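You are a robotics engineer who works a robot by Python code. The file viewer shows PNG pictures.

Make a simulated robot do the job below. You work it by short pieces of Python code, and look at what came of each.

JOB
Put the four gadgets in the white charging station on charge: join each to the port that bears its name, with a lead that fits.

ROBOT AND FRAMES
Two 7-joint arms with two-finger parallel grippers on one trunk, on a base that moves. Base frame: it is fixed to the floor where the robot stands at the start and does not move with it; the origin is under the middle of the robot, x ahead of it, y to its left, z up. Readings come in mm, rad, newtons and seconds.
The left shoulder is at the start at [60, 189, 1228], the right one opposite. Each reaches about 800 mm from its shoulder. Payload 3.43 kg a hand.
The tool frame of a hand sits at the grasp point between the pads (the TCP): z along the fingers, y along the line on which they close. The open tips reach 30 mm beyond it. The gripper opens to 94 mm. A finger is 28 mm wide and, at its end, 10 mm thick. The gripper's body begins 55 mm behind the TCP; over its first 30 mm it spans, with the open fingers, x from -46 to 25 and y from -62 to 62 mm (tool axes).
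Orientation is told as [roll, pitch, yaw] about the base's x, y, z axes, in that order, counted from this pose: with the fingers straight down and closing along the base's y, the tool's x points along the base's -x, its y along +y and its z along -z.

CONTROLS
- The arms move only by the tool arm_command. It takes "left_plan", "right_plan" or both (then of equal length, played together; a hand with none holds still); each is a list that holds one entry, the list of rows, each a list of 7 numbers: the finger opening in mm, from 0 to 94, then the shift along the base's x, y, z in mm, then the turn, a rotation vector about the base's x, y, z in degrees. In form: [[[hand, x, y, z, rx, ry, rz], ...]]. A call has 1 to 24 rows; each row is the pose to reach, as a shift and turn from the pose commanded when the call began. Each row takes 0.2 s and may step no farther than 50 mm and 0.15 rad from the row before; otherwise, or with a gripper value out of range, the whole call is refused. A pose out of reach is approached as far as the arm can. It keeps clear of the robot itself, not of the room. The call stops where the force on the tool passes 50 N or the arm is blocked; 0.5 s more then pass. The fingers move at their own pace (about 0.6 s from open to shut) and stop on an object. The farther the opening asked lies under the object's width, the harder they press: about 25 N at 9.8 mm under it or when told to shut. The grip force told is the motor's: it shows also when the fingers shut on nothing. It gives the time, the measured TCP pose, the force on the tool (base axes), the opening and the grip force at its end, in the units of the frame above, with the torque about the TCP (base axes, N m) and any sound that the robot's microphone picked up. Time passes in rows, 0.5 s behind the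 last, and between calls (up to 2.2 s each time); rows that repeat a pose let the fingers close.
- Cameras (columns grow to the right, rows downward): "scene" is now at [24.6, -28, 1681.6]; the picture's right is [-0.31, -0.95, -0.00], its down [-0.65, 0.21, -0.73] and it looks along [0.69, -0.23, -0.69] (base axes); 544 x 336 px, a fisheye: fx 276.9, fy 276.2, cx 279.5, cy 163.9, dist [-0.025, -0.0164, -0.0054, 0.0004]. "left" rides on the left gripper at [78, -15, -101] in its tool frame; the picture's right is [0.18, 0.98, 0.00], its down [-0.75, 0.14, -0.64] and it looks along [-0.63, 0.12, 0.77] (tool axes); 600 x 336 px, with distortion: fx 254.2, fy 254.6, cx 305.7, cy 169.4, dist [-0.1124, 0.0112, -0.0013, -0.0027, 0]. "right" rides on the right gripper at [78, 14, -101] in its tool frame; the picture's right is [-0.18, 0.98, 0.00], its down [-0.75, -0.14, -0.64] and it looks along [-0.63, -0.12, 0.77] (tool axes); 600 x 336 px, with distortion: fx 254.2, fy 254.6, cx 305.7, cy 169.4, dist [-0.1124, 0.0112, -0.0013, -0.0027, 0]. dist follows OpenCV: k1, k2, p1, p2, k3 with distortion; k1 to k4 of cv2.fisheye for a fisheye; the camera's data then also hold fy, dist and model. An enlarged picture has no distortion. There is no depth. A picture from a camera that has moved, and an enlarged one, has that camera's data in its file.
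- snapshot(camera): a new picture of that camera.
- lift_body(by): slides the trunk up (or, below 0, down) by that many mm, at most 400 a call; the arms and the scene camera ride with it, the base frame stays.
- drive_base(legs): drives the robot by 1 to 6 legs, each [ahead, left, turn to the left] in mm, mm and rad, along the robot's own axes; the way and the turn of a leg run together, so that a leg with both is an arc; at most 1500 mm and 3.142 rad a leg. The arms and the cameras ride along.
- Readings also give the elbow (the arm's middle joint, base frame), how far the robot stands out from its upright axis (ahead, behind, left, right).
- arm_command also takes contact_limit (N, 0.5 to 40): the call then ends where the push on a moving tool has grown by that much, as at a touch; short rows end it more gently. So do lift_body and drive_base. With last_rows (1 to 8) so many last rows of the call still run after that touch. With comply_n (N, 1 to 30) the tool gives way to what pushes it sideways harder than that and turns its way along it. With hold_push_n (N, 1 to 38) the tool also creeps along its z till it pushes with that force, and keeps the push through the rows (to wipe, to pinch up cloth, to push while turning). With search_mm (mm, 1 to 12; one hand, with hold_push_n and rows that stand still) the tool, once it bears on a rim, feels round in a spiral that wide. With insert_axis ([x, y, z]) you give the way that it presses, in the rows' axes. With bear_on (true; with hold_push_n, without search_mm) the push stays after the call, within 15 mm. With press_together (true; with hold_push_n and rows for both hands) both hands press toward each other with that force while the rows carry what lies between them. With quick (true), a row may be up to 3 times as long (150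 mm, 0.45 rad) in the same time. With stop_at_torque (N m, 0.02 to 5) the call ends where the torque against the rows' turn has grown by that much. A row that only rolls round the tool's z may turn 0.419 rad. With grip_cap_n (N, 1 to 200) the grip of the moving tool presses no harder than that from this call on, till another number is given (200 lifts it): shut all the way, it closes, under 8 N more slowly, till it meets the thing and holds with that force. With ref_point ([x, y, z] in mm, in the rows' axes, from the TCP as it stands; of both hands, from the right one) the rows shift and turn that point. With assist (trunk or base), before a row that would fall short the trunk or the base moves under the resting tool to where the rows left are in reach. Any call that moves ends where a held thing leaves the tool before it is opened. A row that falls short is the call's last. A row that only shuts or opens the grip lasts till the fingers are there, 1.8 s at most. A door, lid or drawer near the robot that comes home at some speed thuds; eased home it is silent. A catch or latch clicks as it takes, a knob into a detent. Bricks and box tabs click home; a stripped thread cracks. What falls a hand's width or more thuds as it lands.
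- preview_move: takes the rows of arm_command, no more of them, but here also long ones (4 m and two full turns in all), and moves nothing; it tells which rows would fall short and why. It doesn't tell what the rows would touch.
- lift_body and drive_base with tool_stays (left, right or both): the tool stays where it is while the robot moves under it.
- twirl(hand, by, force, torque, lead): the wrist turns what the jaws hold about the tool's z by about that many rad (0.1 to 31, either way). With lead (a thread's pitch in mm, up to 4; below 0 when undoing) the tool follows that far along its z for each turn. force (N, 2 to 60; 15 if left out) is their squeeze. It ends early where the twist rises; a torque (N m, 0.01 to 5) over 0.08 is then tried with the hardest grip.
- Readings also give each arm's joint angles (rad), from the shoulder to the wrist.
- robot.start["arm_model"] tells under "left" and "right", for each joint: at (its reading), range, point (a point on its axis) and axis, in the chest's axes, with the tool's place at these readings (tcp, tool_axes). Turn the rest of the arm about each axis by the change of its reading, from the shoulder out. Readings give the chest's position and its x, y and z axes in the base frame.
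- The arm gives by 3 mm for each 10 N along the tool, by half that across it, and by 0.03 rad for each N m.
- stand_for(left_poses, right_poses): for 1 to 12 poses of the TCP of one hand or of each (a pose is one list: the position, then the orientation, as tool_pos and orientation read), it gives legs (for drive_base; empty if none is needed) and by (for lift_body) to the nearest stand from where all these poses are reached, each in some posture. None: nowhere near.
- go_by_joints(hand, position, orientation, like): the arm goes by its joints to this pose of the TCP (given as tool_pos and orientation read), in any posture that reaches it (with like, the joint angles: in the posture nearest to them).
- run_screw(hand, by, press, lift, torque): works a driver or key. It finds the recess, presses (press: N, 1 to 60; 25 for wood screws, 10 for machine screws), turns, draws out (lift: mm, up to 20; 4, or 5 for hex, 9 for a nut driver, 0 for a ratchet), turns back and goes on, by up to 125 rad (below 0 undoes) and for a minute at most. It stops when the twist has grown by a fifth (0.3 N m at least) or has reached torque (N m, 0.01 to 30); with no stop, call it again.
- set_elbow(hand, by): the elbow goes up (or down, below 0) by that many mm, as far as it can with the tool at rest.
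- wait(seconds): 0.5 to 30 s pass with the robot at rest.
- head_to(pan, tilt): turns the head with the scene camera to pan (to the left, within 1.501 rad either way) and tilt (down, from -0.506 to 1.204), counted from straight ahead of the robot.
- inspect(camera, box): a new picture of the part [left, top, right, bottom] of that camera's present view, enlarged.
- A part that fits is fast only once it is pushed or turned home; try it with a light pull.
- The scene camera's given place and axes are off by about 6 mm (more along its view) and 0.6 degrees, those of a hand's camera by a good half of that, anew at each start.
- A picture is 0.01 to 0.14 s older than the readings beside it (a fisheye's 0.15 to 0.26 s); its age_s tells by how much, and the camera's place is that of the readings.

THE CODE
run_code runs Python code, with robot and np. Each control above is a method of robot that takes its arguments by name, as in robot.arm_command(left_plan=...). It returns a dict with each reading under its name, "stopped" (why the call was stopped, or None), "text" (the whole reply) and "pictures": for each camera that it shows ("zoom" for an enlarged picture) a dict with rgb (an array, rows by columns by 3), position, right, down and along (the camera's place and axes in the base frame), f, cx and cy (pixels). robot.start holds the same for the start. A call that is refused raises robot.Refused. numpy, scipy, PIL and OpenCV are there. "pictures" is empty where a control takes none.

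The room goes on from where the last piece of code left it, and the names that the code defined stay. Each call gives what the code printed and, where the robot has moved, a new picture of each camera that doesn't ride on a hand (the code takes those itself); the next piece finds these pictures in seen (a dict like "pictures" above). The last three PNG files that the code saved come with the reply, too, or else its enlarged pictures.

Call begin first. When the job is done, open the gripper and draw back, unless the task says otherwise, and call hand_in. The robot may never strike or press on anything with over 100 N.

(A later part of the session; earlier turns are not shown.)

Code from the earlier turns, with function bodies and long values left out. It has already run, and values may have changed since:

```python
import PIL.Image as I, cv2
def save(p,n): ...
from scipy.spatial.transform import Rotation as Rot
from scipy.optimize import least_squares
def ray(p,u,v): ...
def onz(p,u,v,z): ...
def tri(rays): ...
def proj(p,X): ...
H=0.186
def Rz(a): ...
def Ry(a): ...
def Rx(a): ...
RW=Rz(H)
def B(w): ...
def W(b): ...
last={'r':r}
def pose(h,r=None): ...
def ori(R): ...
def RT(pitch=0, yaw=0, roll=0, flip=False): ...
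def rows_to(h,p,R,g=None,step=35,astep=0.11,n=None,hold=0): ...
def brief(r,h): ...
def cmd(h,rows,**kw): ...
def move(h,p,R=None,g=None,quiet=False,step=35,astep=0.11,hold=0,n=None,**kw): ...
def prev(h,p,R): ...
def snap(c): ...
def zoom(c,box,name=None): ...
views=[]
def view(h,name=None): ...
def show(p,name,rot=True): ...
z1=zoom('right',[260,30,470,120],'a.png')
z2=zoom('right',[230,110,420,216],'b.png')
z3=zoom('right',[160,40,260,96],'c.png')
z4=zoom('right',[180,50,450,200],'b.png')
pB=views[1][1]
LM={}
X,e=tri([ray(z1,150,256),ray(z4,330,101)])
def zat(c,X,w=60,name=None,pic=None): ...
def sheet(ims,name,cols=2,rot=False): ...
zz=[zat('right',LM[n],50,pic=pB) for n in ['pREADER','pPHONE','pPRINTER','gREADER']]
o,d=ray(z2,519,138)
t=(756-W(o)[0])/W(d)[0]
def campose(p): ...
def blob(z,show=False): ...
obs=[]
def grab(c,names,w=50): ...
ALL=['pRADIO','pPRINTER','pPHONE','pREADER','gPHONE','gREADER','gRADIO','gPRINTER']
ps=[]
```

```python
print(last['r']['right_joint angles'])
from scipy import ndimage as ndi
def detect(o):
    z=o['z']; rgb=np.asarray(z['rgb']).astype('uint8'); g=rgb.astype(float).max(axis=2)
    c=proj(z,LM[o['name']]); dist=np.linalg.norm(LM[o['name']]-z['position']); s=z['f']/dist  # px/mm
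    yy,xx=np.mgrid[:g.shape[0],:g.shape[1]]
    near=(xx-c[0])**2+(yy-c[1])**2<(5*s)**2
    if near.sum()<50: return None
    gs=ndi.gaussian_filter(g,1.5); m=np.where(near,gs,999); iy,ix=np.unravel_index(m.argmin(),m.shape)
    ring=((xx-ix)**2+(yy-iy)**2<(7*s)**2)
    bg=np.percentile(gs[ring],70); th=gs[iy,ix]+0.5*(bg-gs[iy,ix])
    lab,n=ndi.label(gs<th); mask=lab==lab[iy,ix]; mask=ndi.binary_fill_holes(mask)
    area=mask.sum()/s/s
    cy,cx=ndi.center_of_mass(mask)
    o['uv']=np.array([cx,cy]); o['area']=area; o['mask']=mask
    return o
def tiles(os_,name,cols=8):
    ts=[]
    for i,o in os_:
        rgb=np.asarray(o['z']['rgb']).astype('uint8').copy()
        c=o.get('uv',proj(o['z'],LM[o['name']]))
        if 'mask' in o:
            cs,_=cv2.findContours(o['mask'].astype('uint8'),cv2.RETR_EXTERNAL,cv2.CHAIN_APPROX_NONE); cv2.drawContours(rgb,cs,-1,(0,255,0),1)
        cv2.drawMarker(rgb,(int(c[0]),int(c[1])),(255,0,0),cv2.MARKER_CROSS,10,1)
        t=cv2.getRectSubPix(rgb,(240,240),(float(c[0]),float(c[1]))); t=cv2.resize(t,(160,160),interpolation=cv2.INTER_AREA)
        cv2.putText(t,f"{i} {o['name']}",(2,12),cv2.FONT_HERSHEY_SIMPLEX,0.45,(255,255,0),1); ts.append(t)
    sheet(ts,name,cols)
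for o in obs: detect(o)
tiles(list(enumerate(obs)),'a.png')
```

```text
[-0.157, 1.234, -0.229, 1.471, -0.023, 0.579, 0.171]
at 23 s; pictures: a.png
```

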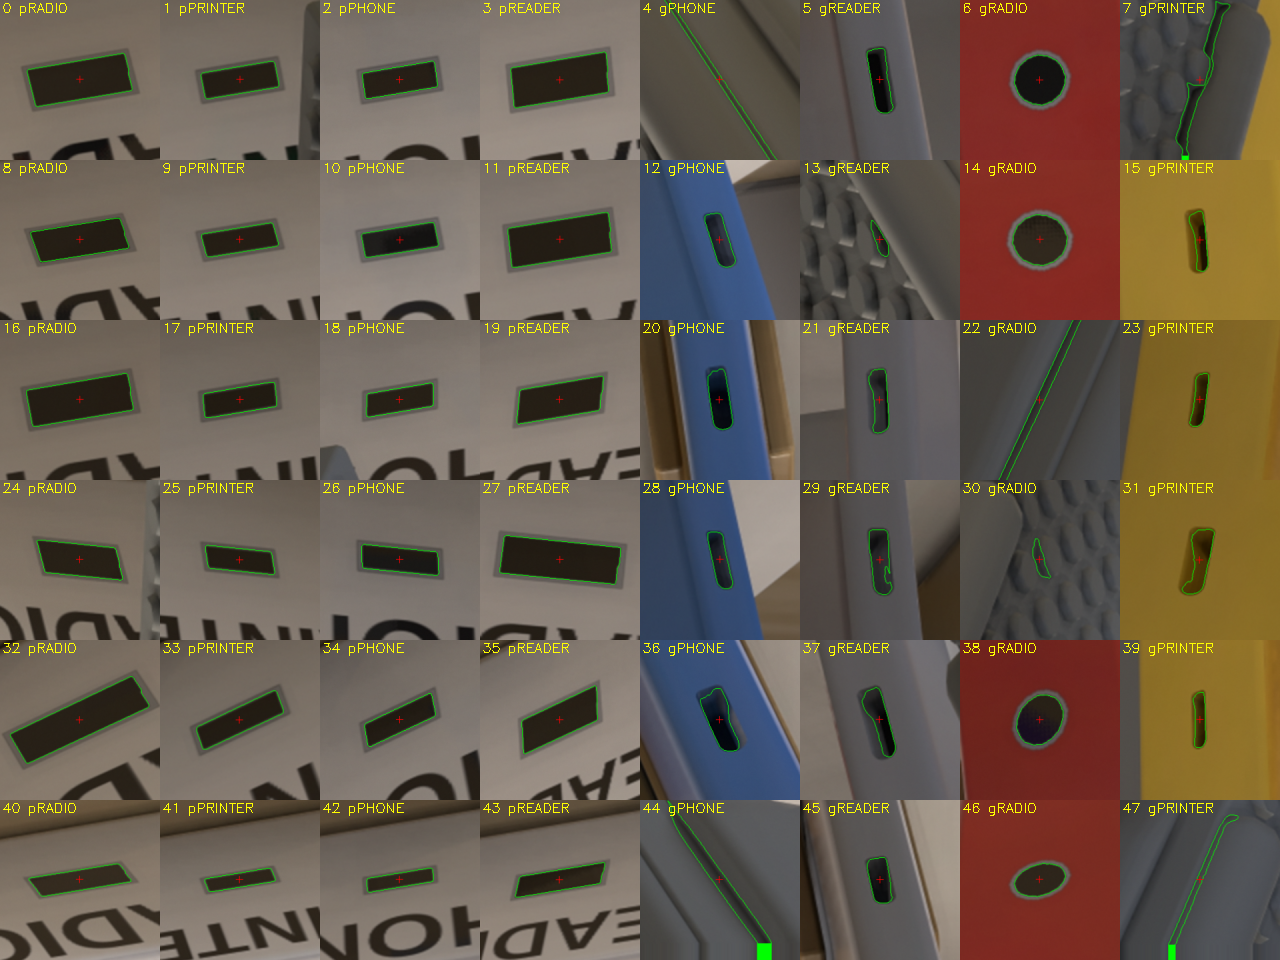

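```python
for i in [4,7,13,22,30,44,47]: obs[i]['bad']=True
CAL={'left':np.zeros(6),'right':np.zeros(6)}
def fix(p,c,cal=None,dv=None):
    cal=CAL[c] if cal is None else cal
    t,Rc=campose(p); t2=t+Rc@cal[:3]; R2=Rc@Rot.from_rotvec(cal[3:]).as_matrix()
    if dv is not None:
        t2=t2+dv[:3]; R2=Rot.from_rotvec(dv[3:]).as_matrix()@R2
    q=dict(p); q['position']=t2; q['right'],q['down'],q['along']=R2.T; return q
def BA(sp=0.3,sr=0.001,verbose=True):
    os_=[o for o in obs if 'uv' in o and not o.get('bad')]
    names=sorted({o['name'] for o in os_}); vs=sorted({o['view'] for o in os_})
    def unpack(x):
        return {'left':x[:6]*[1,1,1,.001,.001,.001],'right':x[6:12]*[1,1,1,.001,.001,.001]},{n:x[12+3*i:15+3*i] for i,n in enumerate(names)},{v:x[12+3*len(names)+6*i:][:6]*[1,1,1,.001,.001,.001] for i,v in enumerate(vs)}
    def res(x,raw=False):
        cal,L,V=unpack(x); out=[]
        for o in os_:
            z=fix(o['z'],o['cam'],cal[o['cam']],V[o['view']]); e=(proj(z,L[o['name']])-o['uv'])/z['f']*((L[o['name']]-z['position'])@z['along'])
            out+=list(e/(1 if raw else (0.07 if o['name'][0]=='p' or o['name']=='gRADIO' else 0.3)))
        if raw: return np.array(out).reshape(-1,2)
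        for c in cal: out+=list(cal[c][:3]/3)+list(cal[c][3:]/0.005)
        for v in V: out+=list(V[v][:3]/sp)+list(V[v][3:]/sr)
        return np.array(out)
    x0=np.r_[np.zeros(12),np.concatenate([LM[n] for n in names]),np.zeros(6*len(vs))]
    s=least_squares(res,x0,loss='soft_l1',f_scale=2.0); cal,L,V=unpack(s.x)
    cov=np.linalg.inv(s.jac.T@s.jac); sd=np.sqrt(np.diag(cov))
    if verbose:
        print('cost',s.cost,'rms mm',np.sqrt((res(s.x,True)**2).mean()))
        for i,c in enumerate(cal): print(c,cal[c][:3],cal[c][3:]*1000,'sd',sd[6*i:6*i+6])
        for i,n in enumerate(names): print(n,W(L[n]),sd[12+3*i:15+3*i])
        for v in V: print(v,V[v][:3],V[v][3:]*1000)
    return cal,L,V
cal,L,V=BA()
```

```text
cost 15.582593639138754 rms mm 0.06615617881546333
left [0. 0. 0.] [0. 0. 0.] sd [3. 3. 3. 5. 5. 5.]
right [-4.78 -1.13 -0.77] [-1.52 -1.69  6.84] sd [0.76 0.93 0.99 2.   2.04 2.29]
gPHONE [ 755.41 -207.69  840.05] [0.74 0.78 0.86]
gPRINTER [ 753.28 -403.15  842.77] [0.88 0.79 0.9 ]
gRADIO [ 754.07 -338.29  834.81] [0.57 0.69 0.84]
gREADER [ 755.3  -272.83  857.37] [0.66 0.7  0.85]
pPHONE [ 752.45 -305.47  781.39] [0.57 0.66 0.83]
pPRINTER [ 753.06 -240.11  781.45] [0.57 0.68 0.83]
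pRADIO [ 753.68 -174.81  781.6 ] [0.62 0.79 0.85]
pREADER [ 751.87 -370.91  781.25] [0.63 0.7  0.86]
2 [-0.13  0.11  0.16] [ 0.33 -0.31  0.48]
3 [ 0.   -0.58  0.13] [ 0.02 -0.17 -2.22]
4 [-0.13 -0.18  0.01] [ 0.57  0.24 -0.66]
5 [ 0.33 -0.03 -0.11] [-0.78 -0.3  -0.09]
6 [0.2  0.27 0.03] [-0.65 -0.36  1.04]
7 [-0.25  0.29 -0.23] [1.   0.88 0.43]
at 23 s; pictures: none, as the robot has not moved
```

```python
CAL.update(cal); LM.update(L)
AM=robot.start['arm_model']
def fk(h,q,full=False):
    m=AM[h]; T=np.eye(4); pts=[]; axs=[]
    for i in range(7):
        a=np.array(m['axis'][i]); a/=np.linalg.norm(a); p=np.array(m['point'][i])
        pts.append(T[:3,:3]@p+T[:3,3]); axs.append(T[:3,:3]@a)
        R=Rot.from_rotvec(a*(q[i]-m['at'][i])).as_matrix(); Ti=np.eye(4); Ti[:3,:3]=R; Ti[:3,3]=p-R@p; T=T@Ti
    P=T[:3,:3]@np.array(m['tcp'])+T[:3,3]; R=T[:3,:3]@np.array(m['tool_axes']).T
    return (P,R,pts,axs) if full else (P,R)
def chest(r=None):
    r=r or last['r']; return np.array(r['chest position']),np.array(r['chest axes']).T
def fkb(h,q,ch=None):
    c,C=ch or chest(); P,R,pts,axs=fk(h,q,True); return c+C@P,C@R,[c+C@p for p in pts]
P,R,pts=fkb('right',last['r']['right_joint angles']); print(P-pose('right')[0],Rot.from_matrix(R@pose('right')[1].T).as_rotvec(),pts[3],last['r']['right_elbow'])
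move('right',B([600,-330,960]),RT(0),g=14,hold=2)
prev('left',B([600,-170,930]),RT(35,yaw=-90))
```

```text
[-1.24  0.56  0.91] [-0. -0.  0.] [ 532.21 -234.97 1336.7 ] [530.5, -236.9, 1336.9]
right W [ 599.29 -329.    959.6 ] rpy [ 0.17 -0.23  0.29] F [-0.42 -0.63  0.7 ] w 14.0 gf 0.1 stop None
   > right joints allow a turn about the tool's z of: [2.793, -3.142]
every row is in reach
at 24 s; pictures: scene
```

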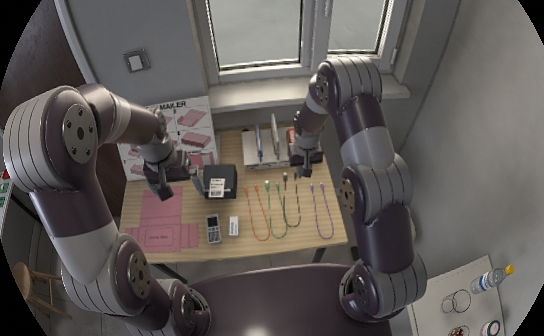

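```python
move('left',B([600,-170,1030]),RT(45,yaw=-90),hold=1); print(last['r']['left_joint angles'])
p=snap('left'); save(p,'a.png')
zf=zat('left',pose('right')[0]+[0,0,20],200,pic=p); show(zf,'b.png')
p=snap('right'); save(p,'c.png')
```

```text
left W [ 601.14 -168.88 1030.5 ] rpy [ -0.11 -45.21 -90.07] F [-0.21 -0.57  1.2 ] w 94.1 gf 0.1 stop None
   > left joints allow a turn about the tool's z of: [0.698, -5.411]
[-0.056, 0.574, 0.621, 1.389, 1.122, 0.904, -2.405]
at 28 s; pictures: scene, a.png, b.png, c.png
```

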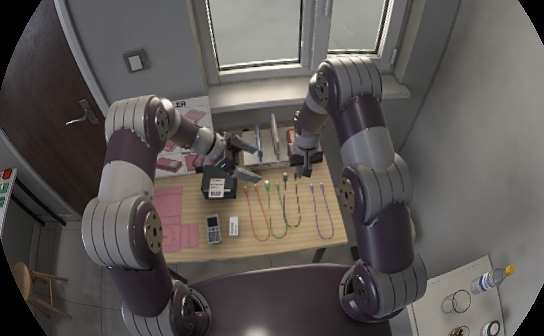

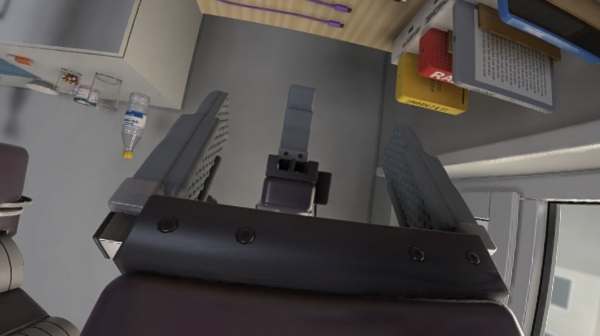

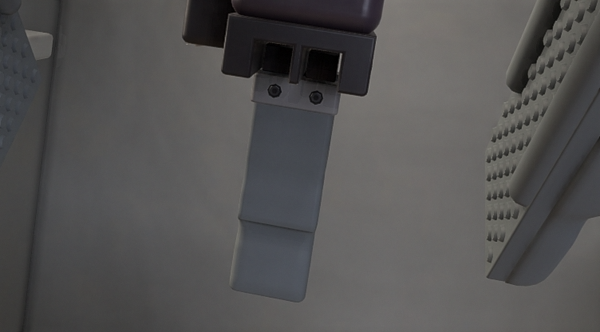

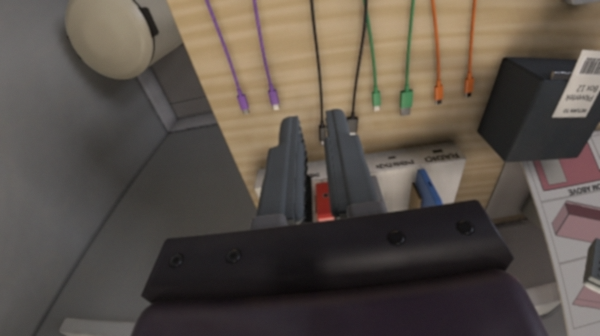

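```python
move('left',B([520,-20,1080]),RT(10,yaw=0),hold=0)
move('right',B([680,-270,860]),RT(0),g=94,hold=1)
pC,_=grab('right',ALL); save(pC,'a.png')
ZT=763
PL={'oL':[690,-135],'oR':[693,-178],'gA':[692,-222],'gS':[688,-258],'kA':[715,-295],'kB':[720,-333],'vL':[655,-385],'vR':[655,-425]}
zz={n:zat('right',B(PL[n]+[766]),110,pic=fix(pC,'right')) for n in ['gA','gS','kA','kB','oR','oL']}
sheet(list(zz.values()),'b.png')
```

```text
left W [ 517.63  -21.09 1081.4 ] rpy [  0.11 -10.08   0.17] F [-0.09  0.63  0.1 ] w 94.1 gf 0.1 stop None
   > left joints allow a turn about the tool's z of: [3.142, -2.793]
right W [ 679.52 -269.82  859.8 ] rpy [-0.23  0.   -0.29] F [ 0.62  0.6  -0.9 ] w 94.0 gf 0.0 stop None
   > right joints allow a turn about the tool's z of: [2.793, -3.142]
at 33 s; pictures: scene, a.png, b.png
```

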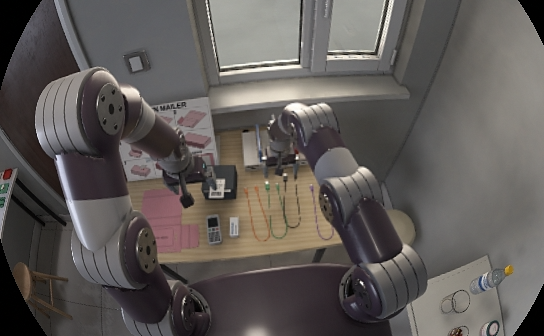

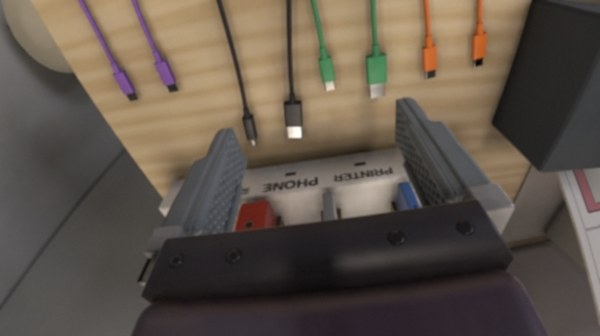

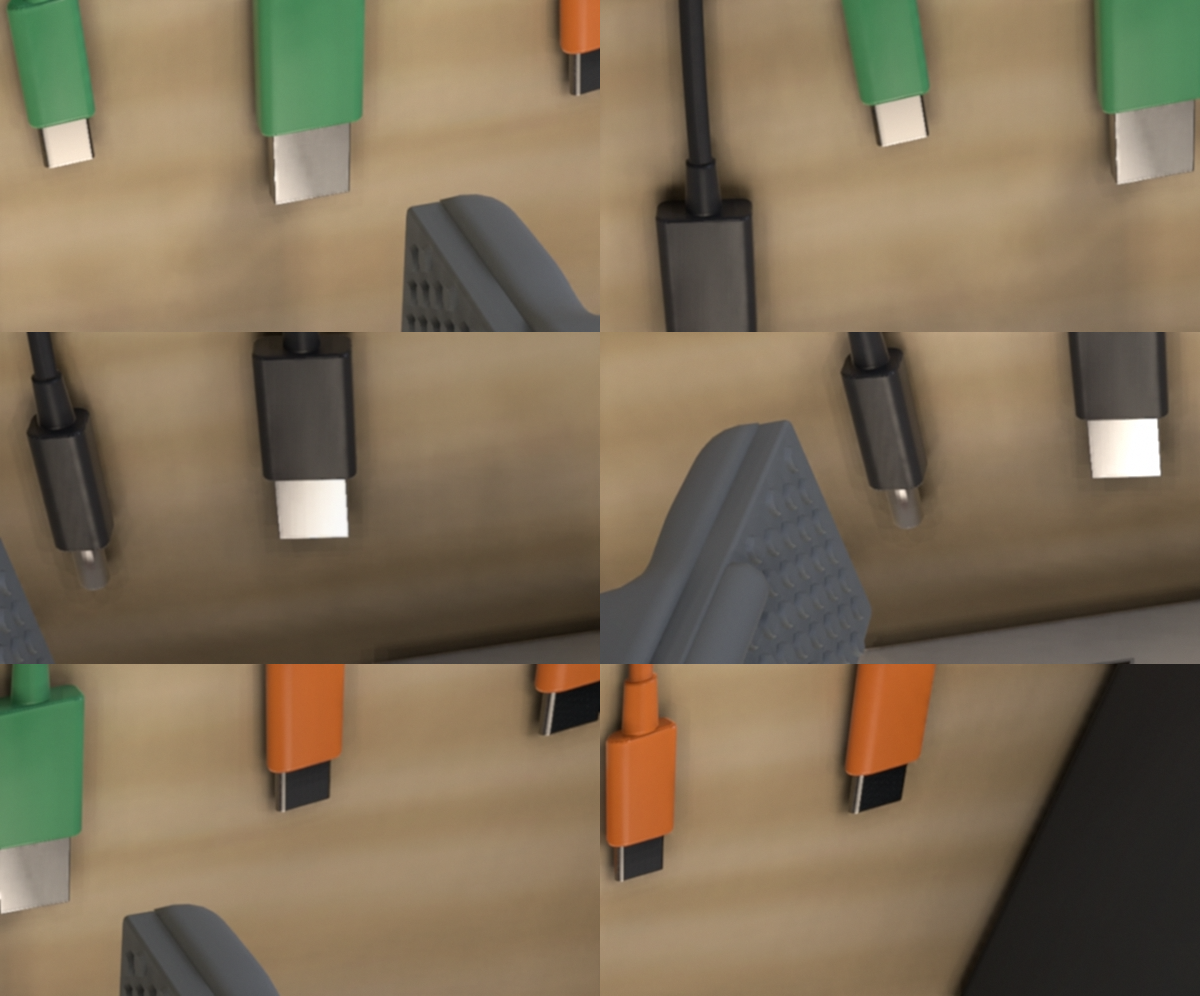

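```python
def projN(p,X):
    q=X-p['position']; c=np.stack([q@p['right'],q@p['down'],q@p['along']],-1)
    return np.stack([p['f']*c[...,0]/c[...,2]+p['cx'],p.get('fy',p['f'])*c[...,1]/c[...,2]+p['cy']],-1)
def zcover(c,pts,pic,cal=True):
    pf=fix(pic,c) if c in CAL else pic
    uv=np.array([proj(pf,X) for X in pts]); lo=uv.min(0);hi=uv.max(0); m=(lo+hi)/2; asp=332/600 if c!='scene' else 1
    w=max(hi[0]-lo[0],(hi[1]-lo[1])/asp)*1.05
    Wd,Ht=(600,336) if c!='scene' else (544,336)
    box=[max(0,m[0]-w/2),max(0,m[1]-w*asp/2),min(Wd,m[0]+w/2),min(Ht,m[1]+w*asp/2)]
    z=zoom(c,box); return fix(z,c) if c in CAL else z
def ortho(c,cen,ex,ey,sx,sy,pic=None,s=8,z=None,grid=5,lab=(0,0),sg=(1,1)):
    # image right = ex, image up = ey (base vectors), centre cen (base)
    cen=np.array(cen,float)
    if z is None:
        pic=pic or snap(c); z=zcover(c,[cen+a*ex*sx/2+b*ey*sy/2 for a in(-1,1) for b in(-1,1)],pic)
    xs=(np.arange(int(sx*s))+.5)/s-sx/2; ys=sy/2-(np.arange(int(sy*s))+.5)/s
    X=cen+xs[None,:,None]*ex+ys[:,None,None]*ey; uv=projN(z,X).astype('float32')
    im=cv2.remap(np.asarray(z['rgb']).astype('uint8'),uv[...,0],uv[...,1],cv2.INTER_CUBIC)
    if grid:
        ov=im.copy()
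        for k in range(-400,400):
            val=(round(lab[0]/grid)+k)*grid; x=(val-lab[0])*sg[0]
            if abs(x)<sx/2:
                px=int((x+sx/2)*s); cv2.line(ov,(px,0),(px,im.shape[0]),(0,255,255),1)
                if val%(2*grid)==0: cv2.putText(im,str(val),(px-14,11),0,0.38,(255,255,0),1); cv2.putText(ov,str(val),(px-14,11),0,0.38,(255,255,0),1)
            val=(round(lab[1]/grid)+k)*grid; y=(val-lab[1])*sg[1]
            if abs(y)<sy/2:
                py=int((sy/2-y)*s); cv2.line(ov,(0,py),(im.shape[1],py),(0,255,255),1)
                if val%(2*grid)==0: cv2.putText(im,str(val),(0,py+4),0,0.38,(255,255,0),1); cv2.putText(ov,str(val),(0,py+4),0,0.38,(255,255,0),1)
        im=cv2.addWeighted(im,0.72,ov,0.28,0)
    return im,z
EU,EV,EZ=RW.T
def top(c,u,v,z,sv=40,su=60,pic=None,s=8,**k): return ortho(c,B([u,v,z]),-EV,EU,sv,su,pic,s,lab=(v,u),sg=(-1,1),**k)[0]
PL={'oL':[670,-140],'oR':[675,-180],'gA':[678,-222],'gS':[675,-260],'kA':[705,-295],'kB':[710,-333],'vL':[650,-385],'vR':[650,-425]}
sheet([top('right',*PL[n],767,pic=pC) for n in PL],'a.png',4)
```

```text
at 33 s; pictures: a.png
```

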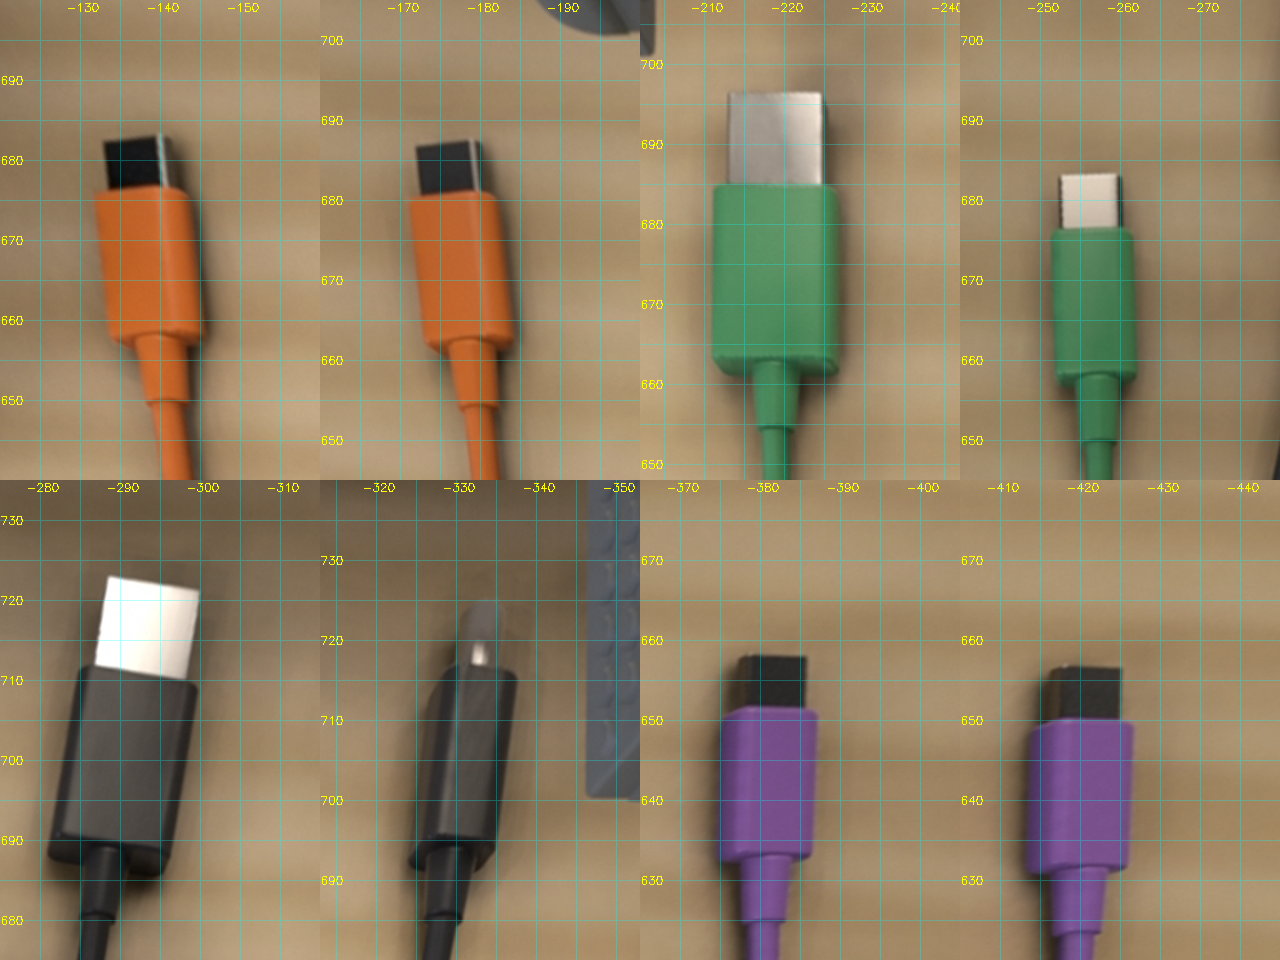

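```python
def chest_at(u,v,z=1228,head=0):
    return B([u,v,z]),Rz(H+head)
def ik(h,p,R,ch,q0,wm=0.02):
    c,C=ch; pc=C.T@(p-c); Rc=C.T@R; lim=np.array(AM[h]['range']); mid=lim.mean(1); half=(lim[:,1]-lim[:,0])/2
    def f(q):
        P,Rr=fk(h,q); return np.r_[(P-pc)/100,Rot.from_matrix(Rr@Rc.T).as_rotvec(),wm*((q-mid)/half)**3]
    s=least_squares(f,np.clip(q0,lim[:,0]+1e-3,lim[:,1]-1e-3),bounds=(lim[:,0],lim[:,1]),max_nfev=60)
    e=f(s.x); return s.x,np.linalg.norm(e[:3])*100,np.linalg.norm(e[3:6]),np.min(np.minimum(s.x-lim[:,0],lim[:,1]-s.x))
def tcp_for(corner,R): # corner = lower fingertip corner centre (tool x=-11.5,z=27.5)
    return np.array(corner)-R@np.array([-11.5,0,27.5])
TH=60
tasks=[('pick oR',[660,-179,766],RT(TH,yaw=7,flip=True)),('pick vR',[633,-420,766],RT(TH,flip=True)),('pRADIO',[738,-175,782],RT(TH,flip=True)),('pREADER',[738,-371,782],RT(TH,flip=True)),
('gPHONE',[738,-208,840],RT(TH,roll=90,flip=True)),('gPRINTER',[738,-403,842],RT(TH,roll=90,flip=True))]
for h,(u,v,z) in [('left',(120,-190,1228)),('left',(180,-250,1128)),('left',(180,-250,1028)),('right',(120,50,1128)),('right',(160,0,1128)),('right',(120,-190,1128))]:
    print(h,u,v,z); ch=chest_at(u,v,z)
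    q0=np.array([-0.4 if h=='left' else 0.4,0.8,0.5,1.2,-0.8,-0.5,-2.2])
    for n,cn,R in tasks:
        q,ep,er,m=ik(h,tcp_for(B(cn),R),R,ch,q0); print('  ',n,q,round(ep,1),round(er,3),round(m,2))
```

```text
left 120 -190 1228
   pick oR [-0.58  1.77 -0.2   1.6   0.62 -1.08 -3.  ] 2.0 0.104 0.0
   pick vR [-0.91  1.87 -0.21  1.12  0.68 -0.76 -3.  ] 9.7 0.394 0.0
   pRADIO [-0.39  1.75 -0.19  1.43  0.28 -0.9  -3.  ] 1.9 0.17 0.0
   pREADER [-0.66  1.91 -0.21  0.9   0.4  -0.54 -3.  ] 9.0 0.403 0.0
   gPHONE [-0.67  1.75  0.6   0.03 -1.83  0.96 -2.31] 6.1 0.356 0.0
   gPRINTER [-0.88  2.11 -0.21  0.34 -1.77  0.83 -2.43] 41.3 0.616 0.13
left 180 -250 1128
   pick oR [-0.56  1.24  0.24  1.96  0.61 -1.28 -2.95] 0.0 0.0 0.05
   pick vR [-1.02  1.49 -0.21  1.77  0.88 -1.01 -3.  ] 4.4 0.205 0.0
   pRADIO [-0.34  1.39 -0.18  2.04  0.28 -1.17 -3.  ] 1.0 0.09 0.0
   pREADER [-0.73  1.46 -0.21  1.69  0.59 -0.91 -3.  ] 4.2 0.243 0.0
   gPHONE [-0.65  0.79  1.66  0.03 -1.86  0.96 -2.21] 6.5 0.373 0.0
   gPRINTER [-0.92  1.25  0.98  0.03 -1.65  0.96 -2.45] 7.0 0.512 0.0
left 180 -250 1028
   pick oR [-0.56  1.    0.05  2.29  0.62 -1.21 -3.  ] 0.1 0.004 0.0
   pick vR [-1.02  1.2  -0.21  2.01  0.86 -1.   -3.  ] 5.3 0.25 0.0
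   pRADIO [-0.32  1.08 -0.18  2.25  0.25 -1.07 -3.  ] 1.1 0.121 0.0
   pREADER [-0.72  1.18 -0.21  1.91  0.56 -0.87 -3.  ] 4.6 0.281 0.0
   gPHONE [-0.65  0.3   1.66  0.5  -1.84  0.96 -2.24] 6.2 0.364 0.0
   gPRINTER [-0.92  0.85  1.28  0.03 -1.64  0.96 -2.55] 7.3 0.504 0.0
right 120 50 1128
   pick oR [ 0.23  0.54  1.66  0.67 -0.44 -0.8  -3.  ] 0.1 0.008 0.0
   pick vR [ 0.83  0.85  1.23  0.63 -1.09 -0.8  -2.71] 0.0 0.0 0.29
   pRADIO [ 0.11  0.68  1.6   0.32 -0.22 -0.51 -3.  ] 0.2 0.013 0.0
   pREADER [ 0.57  0.96  1.08  0.52 -0.94 -0.62 -2.61] 0.0 0.0 0.4
   gPHONE [ 0.49  1.28  0.7   0.79 -1.05 -1.38 -1.25] 0.0 0.0 0.63
   gPRINTER [ 0.82  2.06 -0.2   0.34 -1.43 -1.34 -0.64] 2.5 0.049 0.25
right 160 0 1128
   pick oR [ 0.11  0.46  1.66  0.91 -0.32 -0.92 -3.  ] 1.0 0.087 0.0
   pick vR [ 0.81  0.71  1.31  0.93 -0.92 -0.92 -2.96] 0.0 0.001 0.04
   pRADIO [ 0.01  0.53  1.66  0.56 -0.13 -0.64 -3.  ] 0.9 0.082 0.0
   pREADER [ 0.51  0.75  1.27  0.73 -0.7  -0.72 -2.85] 0.0 0.001 0.15
   gPHONE [ 0.42  1.07  1.02  0.82 -0.96 -1.44 -1.38] 0.0 0.0 0.57
   gPRINTER [ 0.81  1.56  0.26  0.8  -1.37 -1.45 -1.06] 0.0 0.0 0.55
right 120 -190 1128
   pick oR [-0.53  1.45 -0.18  1.96  0.34 -1.14 -3.  ] 1.1 0.093 0.0
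   pick vR [ 0.2   0.48  1.66  0.84 -0.3  -0.88 -3.  ] 0.8 0.076 0.0
   pRADIO [-0.45  1.45 -0.2   1.71  0.33 -0.89 -3.  ] 2.2 0.187 0.0
   pREADER [ 0.01  0.67  1.66  0.24 -0.14 -0.47 -3.  ] 0.7 0.057 0.0
   gPHONE [-0.12  1.11  0.97  0.8  -0.42 -1.33 -1.47] 0.0 0.0 0.67
   gPRINTER [ 0.39  1.19  0.85  0.78 -0.94 -1.37 -1.31] 0.0 0.0 0.63
at 33 s; pictures: none, as the robot has not moved
```

```python
for h,(u,v,z) in [('left',(120,-190,1128)),('left',(120,-190,1028)),('left',(180,-230,1028)),('left',(220,-230,1028)),('right',(160,120,1028)),('right',(200,120,1028))]:
    print(h,u,v,z); ch=chest_at(u,v,z)
    q0=np.array([-0.4 if h=='left' else 0.4,0.8,0.9,0.8,-0.8,-0.5,2.2 if h=='left' else -2.2])
    for n,cn,R in tasks:
        q,ep,er,m=ik(h,tcp_for(B(cn),R),R,ch,q0); print('  ',n,q,round(ep,1),round(er,3),round(m,2))
```

```text
left 120 -190 1128
   pick oR [-0.61  0.77  1.29  0.77  0.91 -0.83  2.85] 0.0 0.001 0.15
   pick vR [-1.02  1.37  0.49  0.61  1.51 -0.83  2.34] 0.0 0.0 0.58
   pRADIO [-0.45  0.85  1.21  0.58  0.7  -0.62  2.77] 0.0 0.001 0.23
   pREADER [-0.79  1.48  0.28  0.63  1.42 -0.68  2.24] 0.0 0.0 0.59
   gPHONE [-0.74  1.7   0.12  0.67  1.33 -1.39  0.94] 0.0 0.0 0.58
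   gPRINTER [-0.92  1.99 -0.21  0.34  1.44 -1.03  0.57] 24.8 0.434 0.24
left 120 -190 1028
   pick oR [-0.61  0.39  1.26  1.1   0.97 -0.78  2.77] 0.0 0.001 0.24
   pick vR [-1.02  0.95  0.78  0.65  1.6  -0.83  2.21] 0.0 0.0 0.62
   pRADIO [-0.45  0.46  1.26  0.81  0.8  -0.55  2.65] 0.0 0.001 0.35
   pREADER [-0.79  1.06  0.57  0.67  1.52 -0.67  2.11] 0.0 0.0 0.64
   gPHONE [-0.74  1.23  0.4   0.88  1.32 -1.39  0.96] 0.0 0.0 0.62
   gPRINTER [-0.95  1.85 -0.21  0.34  1.49 -1.18  0.42] 15.7 0.296 0.24
left 180 -230 1028
   pick oR [-0.62  0.26  1.27  1.45  0.82 -0.93  3.  ] 0.0 0.001 0.0
   pick vR [-1.09  0.63  1.15  0.73  1.53 -0.87  2.39] 0.0 0.0 0.51
   pRADIO [-0.42  0.31  1.22  1.27  0.55 -0.74  2.94] 0.0 0.001 0.07
   pREADER [-0.83  0.66  1.11  0.67  1.39 -0.7   2.3 ] 0.0 0.0 0.55
   gPHONE [-0.77  0.86  0.93  0.88  1.32 -1.44  1.11] 0.0 0.0 0.56
   gPRINTER [-1.01  1.88 -0.2   0.34  1.55 -1.5   0.45] 2.1 0.044 0.25
left 220 -230 1028
   pick oR [-0.71  0.09  1.47  1.44  0.91 -0.95  3.  ] 0.0 0.002 0.0
   pick vR [-1.17  0.57  1.19  0.82  1.56 -0.92  2.46] 0.0 0.0 0.47
   pRADIO [-0.47  0.25  1.22  1.44  0.55 -0.85  3.  ] 0.0 0.001 0.0
   pREADER [-0.9   0.55  1.18  0.77  1.37 -0.76  2.4 ] 0.0 0.0 0.48
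   gPHONE [-0.84  0.78  0.98  1.    1.38 -1.49  1.19] 0.0 0.0 0.51
   gPRINTER [-1.08  1.65 -0.    0.53  1.59 -1.59  0.61] 0.0 0.001 0.41
right 160 120 1028
   pick oR [ 0.5   0.24  1.31  1.41 -0.7  -0.9  -3.  ] 0.0 0.001 0.0
   pick vR [ 1.01  0.57  1.19  0.79 -1.43 -0.84 -2.45] 0.0 0.0 0.47
   pRADIO [ 0.32  0.34  1.21  1.23 -0.43 -0.71 -2.97] 0.0 0.001 0.04
   pREADER [ 0.75  0.63  1.14  0.67 -1.31 -0.66 -2.34] 0.0 0.0 0.52
   gPHONE [ 0.69  0.85  0.94  0.89 -1.25 -1.41 -1.13] 0.0 0.0 0.6
   gPRINTER [ 0.96  1.8  -0.12  0.39 -1.53 -1.49 -0.5 ] 0.1 0.003 0.33
right 200 120 1028
   pick oR [ 0.58  0.06  1.51  1.41 -0.78 -0.92 -3.  ] 0.1 0.003 0.0
   pick vR [ 1.1   0.51  1.21  0.89 -1.46 -0.89 -2.53] 0.0 0.0 0.44
   pRADIO [ 0.36  0.22  1.29  1.35 -0.45 -0.79 -3.  ] 0.0 0.001 0.0
   pREADER [ 0.82  0.52  1.21  0.8  -1.28 -0.72 -2.45] 0.0 0.0 0.45
   gPHONE [ 0.75  0.76  0.99  1.02 -1.3  -1.47 -1.22] 0.0 0.0 0.54
   gPRINTER [ 1.02  1.52  0.11  0.67 -1.55 -1.55 -0.72] 0.0 0.0 0.46
at 33 s; pictures: none, as the robot has not moved
```

```python
move('right',B([640,-230,960]),RT(10,yaw=25),hold=1)
pD,_=grab('right',ALL); save(pD,'a.png')
zs=zoom('scene',[190,110,310,230],'b.png')
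```

```text
right W [ 641.17 -230.85  960.1 ] rpy [-0.06 -9.85 25.21] F [ 0.16 -0.23  1.  ] w 94.0 gf 0.0 stop None
   > right joints allow a turn about the tool's z of: [3.142, -2.793]
at 35 s; pictures: scene, a.png, b.png
```

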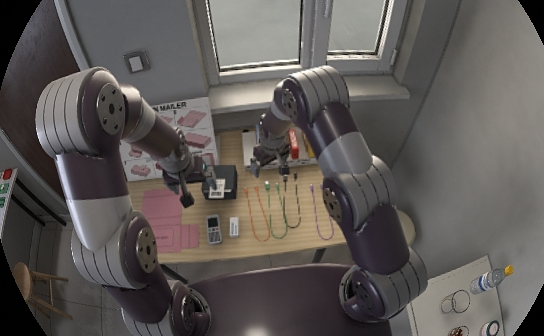

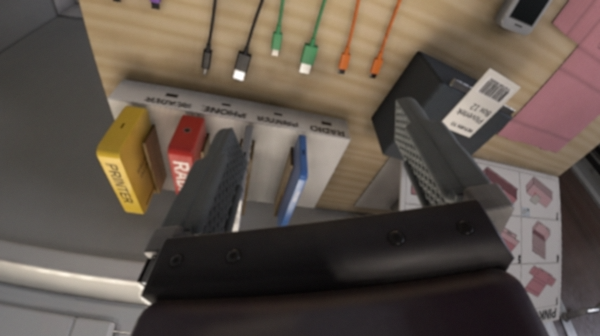

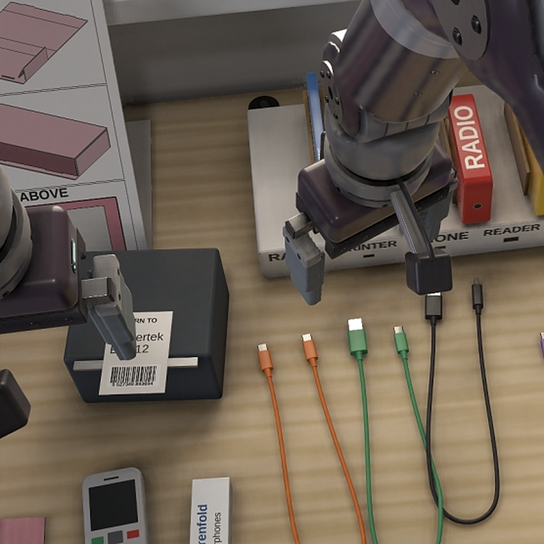

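```python
f=fix(pD,'right'); print([W(onz(f,*q,763)) for q in [(419,51),(372,119)]])
o,d=ray(f,383,153); 
for z in [810,820,830,840]: print(z,W(onz(f,383,153,z)),W(onz(f,467,74,z)))
print('phone, earbox',W(onz(f,500,25,763)))
# park right hand at the right, lower the trunk
move('right',B([600,-520,960]),RT(30,yaw=50))
r=robot.lift_body(by=-170,tool_stays='both'); last['r']=r; brief(r,'left'); brief(r,'right'); print(r['chest position'],r['left_joint angles'],r['right_joint angles'])
```

```text
[array([636.08, -95.89, 763.  ]), array([ 743.04, -107.76,  763.  ])]
810 [761.18 -93.13 810.  ] [628.16 -57.67 810.  ]
820 [ 752.18 -100.42  820.  ] [624.81 -66.48 820.  ]
830 [ 743.17 -107.72  830.  ] [621.46 -75.28 830.  ]
840 [ 734.17 -115.02  840.  ] [618.11 -84.08 840.  ]
phone, earbox [577.98 -17.85 763.  ]
right W [ 600.25 -519.67  959.7 ] rpy [  0.29 -30.08  49.9 ] F [ 0.33  0.14 -0.4 ] w 94.0 gf 0.0 stop None
   > right joints allow a turn about the tool's z of: [5.411, -0.698]
left W [ 518.38  -21.94 1081.8 ] rpy [ 0.17 -9.97  0.11] F [ 0.35  0.24 -0.7 ] w 94.1 gf 0.1 stop None
right W [ 601.01 -519.4   960.4 ] rpy [  0.17 -30.19  49.9 ] F [ 0.02  0.1  -0.1 ] w 94.0 gf 0.1 stop None
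[153.9, -164.6, 1064.2] [-0.072, 0.079, -0.077, 2.059, -0.019, 0.904, 0.084] [0.555, 0.548, 0.077, 1.745, 0.733, 0.838, -1.948]
at 41 s; pictures: scene
```

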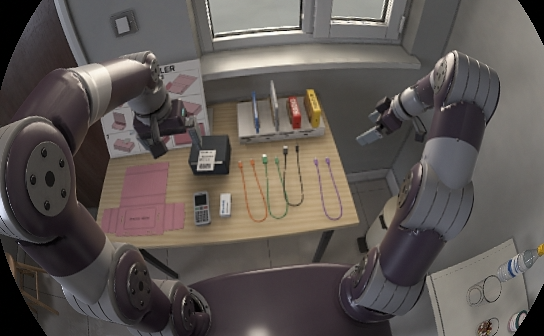

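```python
R=RT(55,flip=True); P=B([600,-250,980])
q,ep,er,m=ik('left',P,R,chest(),np.array([-0.6,0.5,1.2,0.9,1.0,-0.7,2.6])); print(q,ep,er,m)
r=robot.go_by_joints(hand='left',position=list(P),orientation=ori(R),like=list(q)); last['r']=r; brief(r,'left'); print(r['left_joint angles'])
p=snap('left'); save(p,'a.png')
p=snap('right'); save(p,'b.png')
```

```text
[-0.78  0.21  0.62  1.71  1.31 -0.64  2.41] 0.007905074992831837 0.0003516076149710859 0.5222176021902256
left W [ 599.3  -250.55  979.3 ] rpy [   0.06   54.83 -179.97] F [-0.85 -0.76 -0.4 ] w 94.1 gf 0.1 stop None
[-0.78, 0.244, 0.525, 1.778, 1.297, -0.642, 2.426]
at 44 s; pictures: scene, a.png, b.png
```

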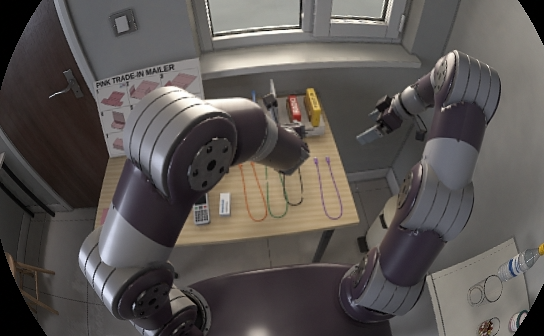

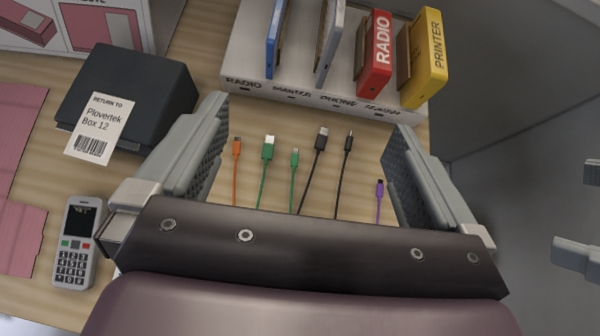

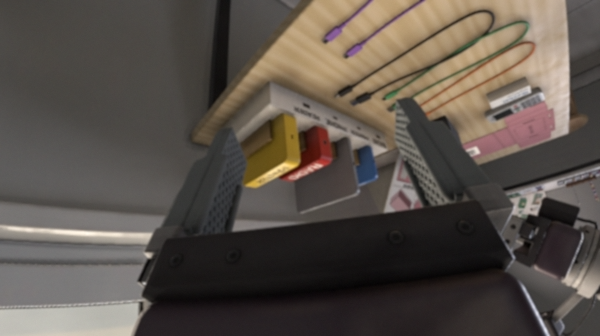

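```python
n0=len(obs); ps=[]
grab('right',ALL)
for w_,R_ in [([670,-250,870],RT(60,flip=True)),([680,-330,850],RT(65,flip=True)),([680,-220,860],RT(70,yaw=-15,flip=True)),([650,-290,900],RT(70,roll=45,flip=True)),([660,-270,900],RT(65,roll=90,flip=True))]:
    r=move('left',B(w_),R_,hold=1); print(r['left_joint angles']); ps.append(grab('left',ALL)[0])
sheet(ps,'a.png')
for o in obs[n0-16:]: detect(o)
tiles(list(enumerate(obs))[48:],'b.png',9)
```

```text
left W [ 670.73 -250.56  869.8 ] rpy [ -0.06  59.93 179.98] F [0.25 0.26 0.5 ] w 94.1 gf 0.0 stop None
   > left joints allow a turn about the tool's z of: [5.76, -0.873]
[-0.675, 0.595, 0.684, 1.415, 0.944, -0.735, 2.726]
left W [ 678.87 -327.9   850.7 ] rpy [  0.06  65.15 179.98] F [-0.63  0.42 -0.1 ] w 94.1 gf 0.0 stop None
   > left joints allow a turn about the tool's z of: [5.585, -0.873]
[-0.81, 0.86, 0.567, 1.169, 1.119, -0.819, 2.604]
left W [ 681.8  -219.88  861.5 ] rpy [  0.06  70.02 165.07] F [-0.25 -0.26  0.6 ] w 94.1 gf 0.1 stop None
   > left joints allow a turn about the tool's z of: [5.934, 0.0]
[-0.494, 0.387, 1.215, 1.129, 0.297, -0.829, 3.018]
left W [ 648.13 -290.67  898.4 ] rpy [-70.93  41.65 117.46] F [ 0.08 -0.12 -0.3 ] w 94.1 gf 0.0 stop None
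   > left joints allow a turn about the tool's z of: [4.887, -1.396]
[-0.888, 0.691, 0.798, 1.086, 1.339, -1.134, 1.758]
left W [ 660.82 -271.89  901.  ] rpy [-90.13  -0.23 114.76] F [-0.28  0.15 -0.2 ] w 94.1 gf 0.0 stop None
   > left joints allow a turn about the tool's z of: [4.014, -2.094]
[-0.88, 0.962, 0.625, 0.993, 1.349, -1.436, 1.023]
at 53 s; pictures: scene, a.png, b.png
```

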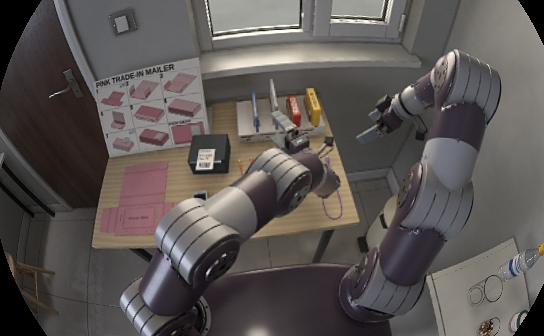

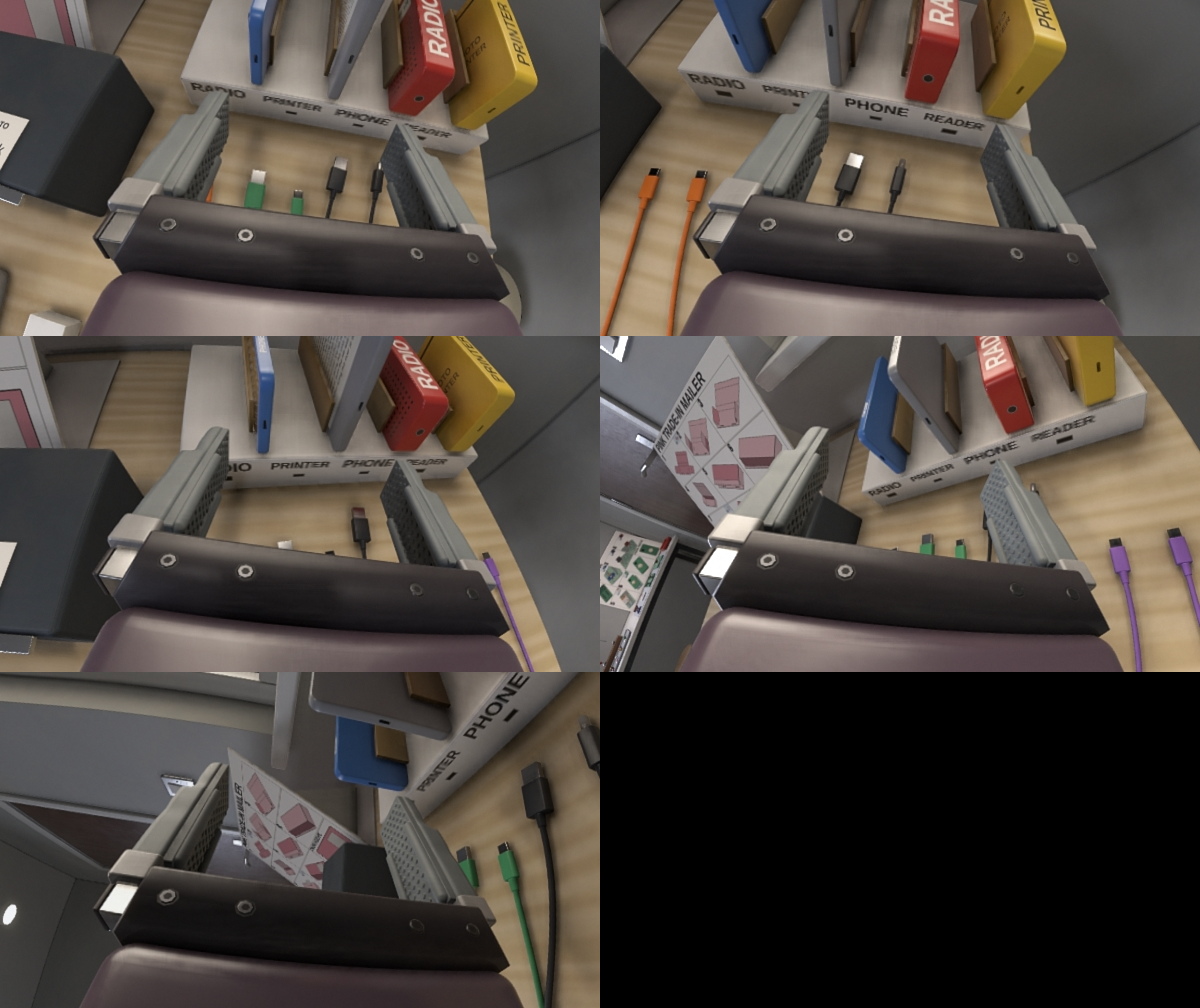

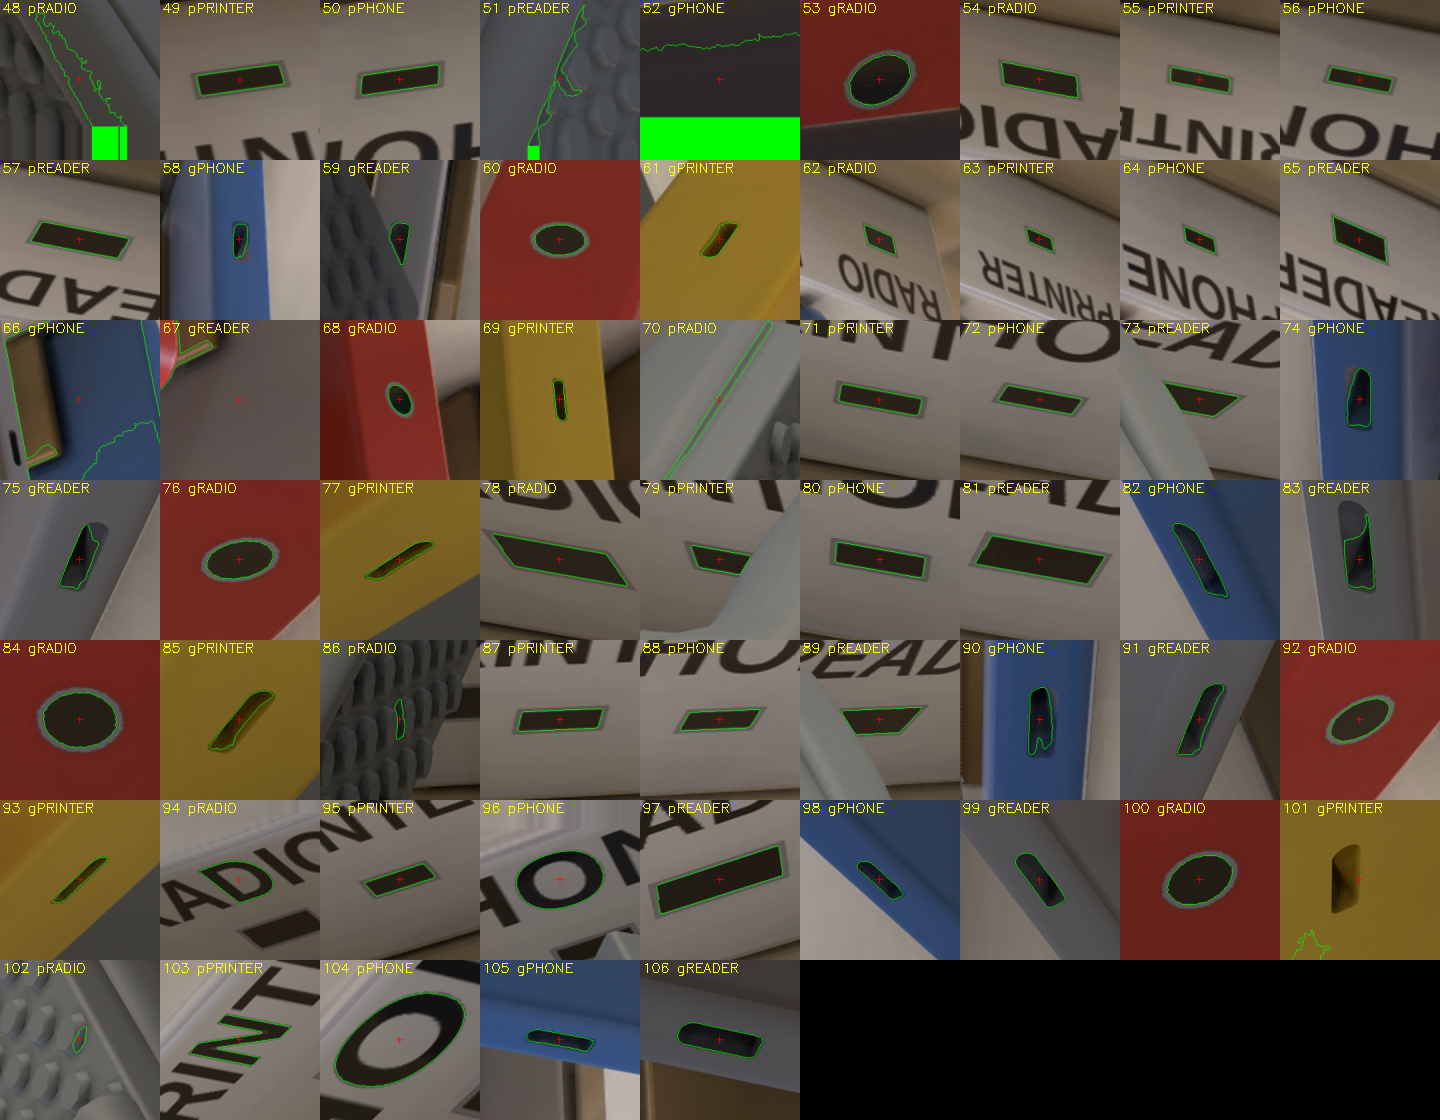

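```python
for i in [48,51,52,59,66,67,70,73,79,83,86,89,94,96,101,102,103,104,75]: obs[i]['bad']=True
cal,L,V=BA(verbose=False); CAL.update(cal); LM.update(L)
def detect(o,rad=2.0,dv=None):
    z=fix(o['z'],o['cam'],dv=dv); rgb=np.asarray(z['rgb']).astype('uint8'); g=rgb.astype(float).max(axis=2)
    c=proj(z,LM[o['name']]); dist=(LM[o['name']]-z['position'])@z['along']; s=z['f']/dist
    yy,xx=np.mgrid[:g.shape[0],:g.shape[1]]
    near=(xx-c[0])**2+(yy-c[1])**2<(rad*s)**2
    if near.sum()<50: o['bad']=True; return None
    gs=ndi.gaussian_filter(g,1.5); m=np.where(near,gs,999); iy,ix=np.unravel_index(m.argmin(),m.shape)
    ring=((xx-ix)**2+(yy-iy)**2<(7*s)**2)
    bg=np.percentile(gs[ring],70); th=gs[iy,ix]+(0.5 if o['name'][0]=='p' or o['name']=='gRADIO' else 0.7)*(bg-gs[iy,ix])
    lab,n=ndi.label(gs<th); mask=lab==lab[iy,ix]; mask=ndi.binary_fill_holes(mask)
    cy,cx=ndi.center_of_mass(mask)
    o['uv']=np.array([cx,cy]); o['area']=mask.sum()/s/s; o['mask']=mask
    return o
for i in [94,103,104]: detect(obs[i]); obs[i]['bad']=False
tiles([(i,obs[i]) for i in [94,103,104]],'a.png',3)
cal,L,V=BA(); 
```

```text
cost 61.17537794404573 rms mm 0.07704786360063744
left [-2.92  0.26  3.03] [ 3.13 -2.26 -8.98] sd [0.43 0.49 0.47 1.3  1.46 1.46]
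right [-4.92 -1.01 -0.99] [ 0.32 -1.6   3.14] sd [0.42 0.45 0.58 1.15 1.28 1.41]
gPHONE [ 755.95 -207.12  838.71] [0.47 0.37 0.38]
gPRINTER [ 754.89 -404.23  841.73] [0.43 0.38 0.37]
gRADIO [ 754.85 -338.55  833.81] [0.36 0.31 0.32]
gREADER [ 755.81 -272.64  856.39] [0.45 0.33 0.35]
pPHONE [ 753.09 -305.73  779.87] [0.38 0.3  0.35]
pPRINTER [ 753.48 -239.94  779.85] [0.4  0.32 0.37]
pRADIO [ 753.94 -174.25  779.83] [0.45 0.4  0.4 ]
pREADER [ 752.8  -371.65  779.8 ] [0.38 0.33 0.36]
2 [-0.65 -0.   -0.04] [0.61 0.76 0.38]
3 [-0.37 -1.07  0.12] [ 0.26  0.3  -2.11]
4 [-0.42  0.07 -0.23] [1.1  1.53 0.12]
5 [-0.02 -0.21 -0.24] [-0.54  0.62 -0.31]
6 [ 0.19  0.34 -0.12] [-1.11 -0.06  1.91]
7 [-0.13  0.48 -0.15] [0.77 0.26 0.57]
8 [ 0.3  -0.34  0.02] [-0.32 -0.69 -0.89]
9 [0.84 0.62 0.18] [ 0.09 -1.42  1.76]
10 [0.31 0.36 0.01] [ 0.62 -0.82 -1.04]
11 [-0.4   0.3   0.38] [0.78 0.18 0.17]
12 [-0.12 -0.79 -0.28] [-1.27  0.22 -0.59]
13 [ 0.11 -0.54  0.04] [-0.39 -0.52 -0.76]
14 [-0.02  0.29 -0.13] [0.72 0.21 0.33]
15 [ 0.53 -0.11  0.65] [ 0.18 -1.44 -0.28]
at 53 s; pictures: a.png
```

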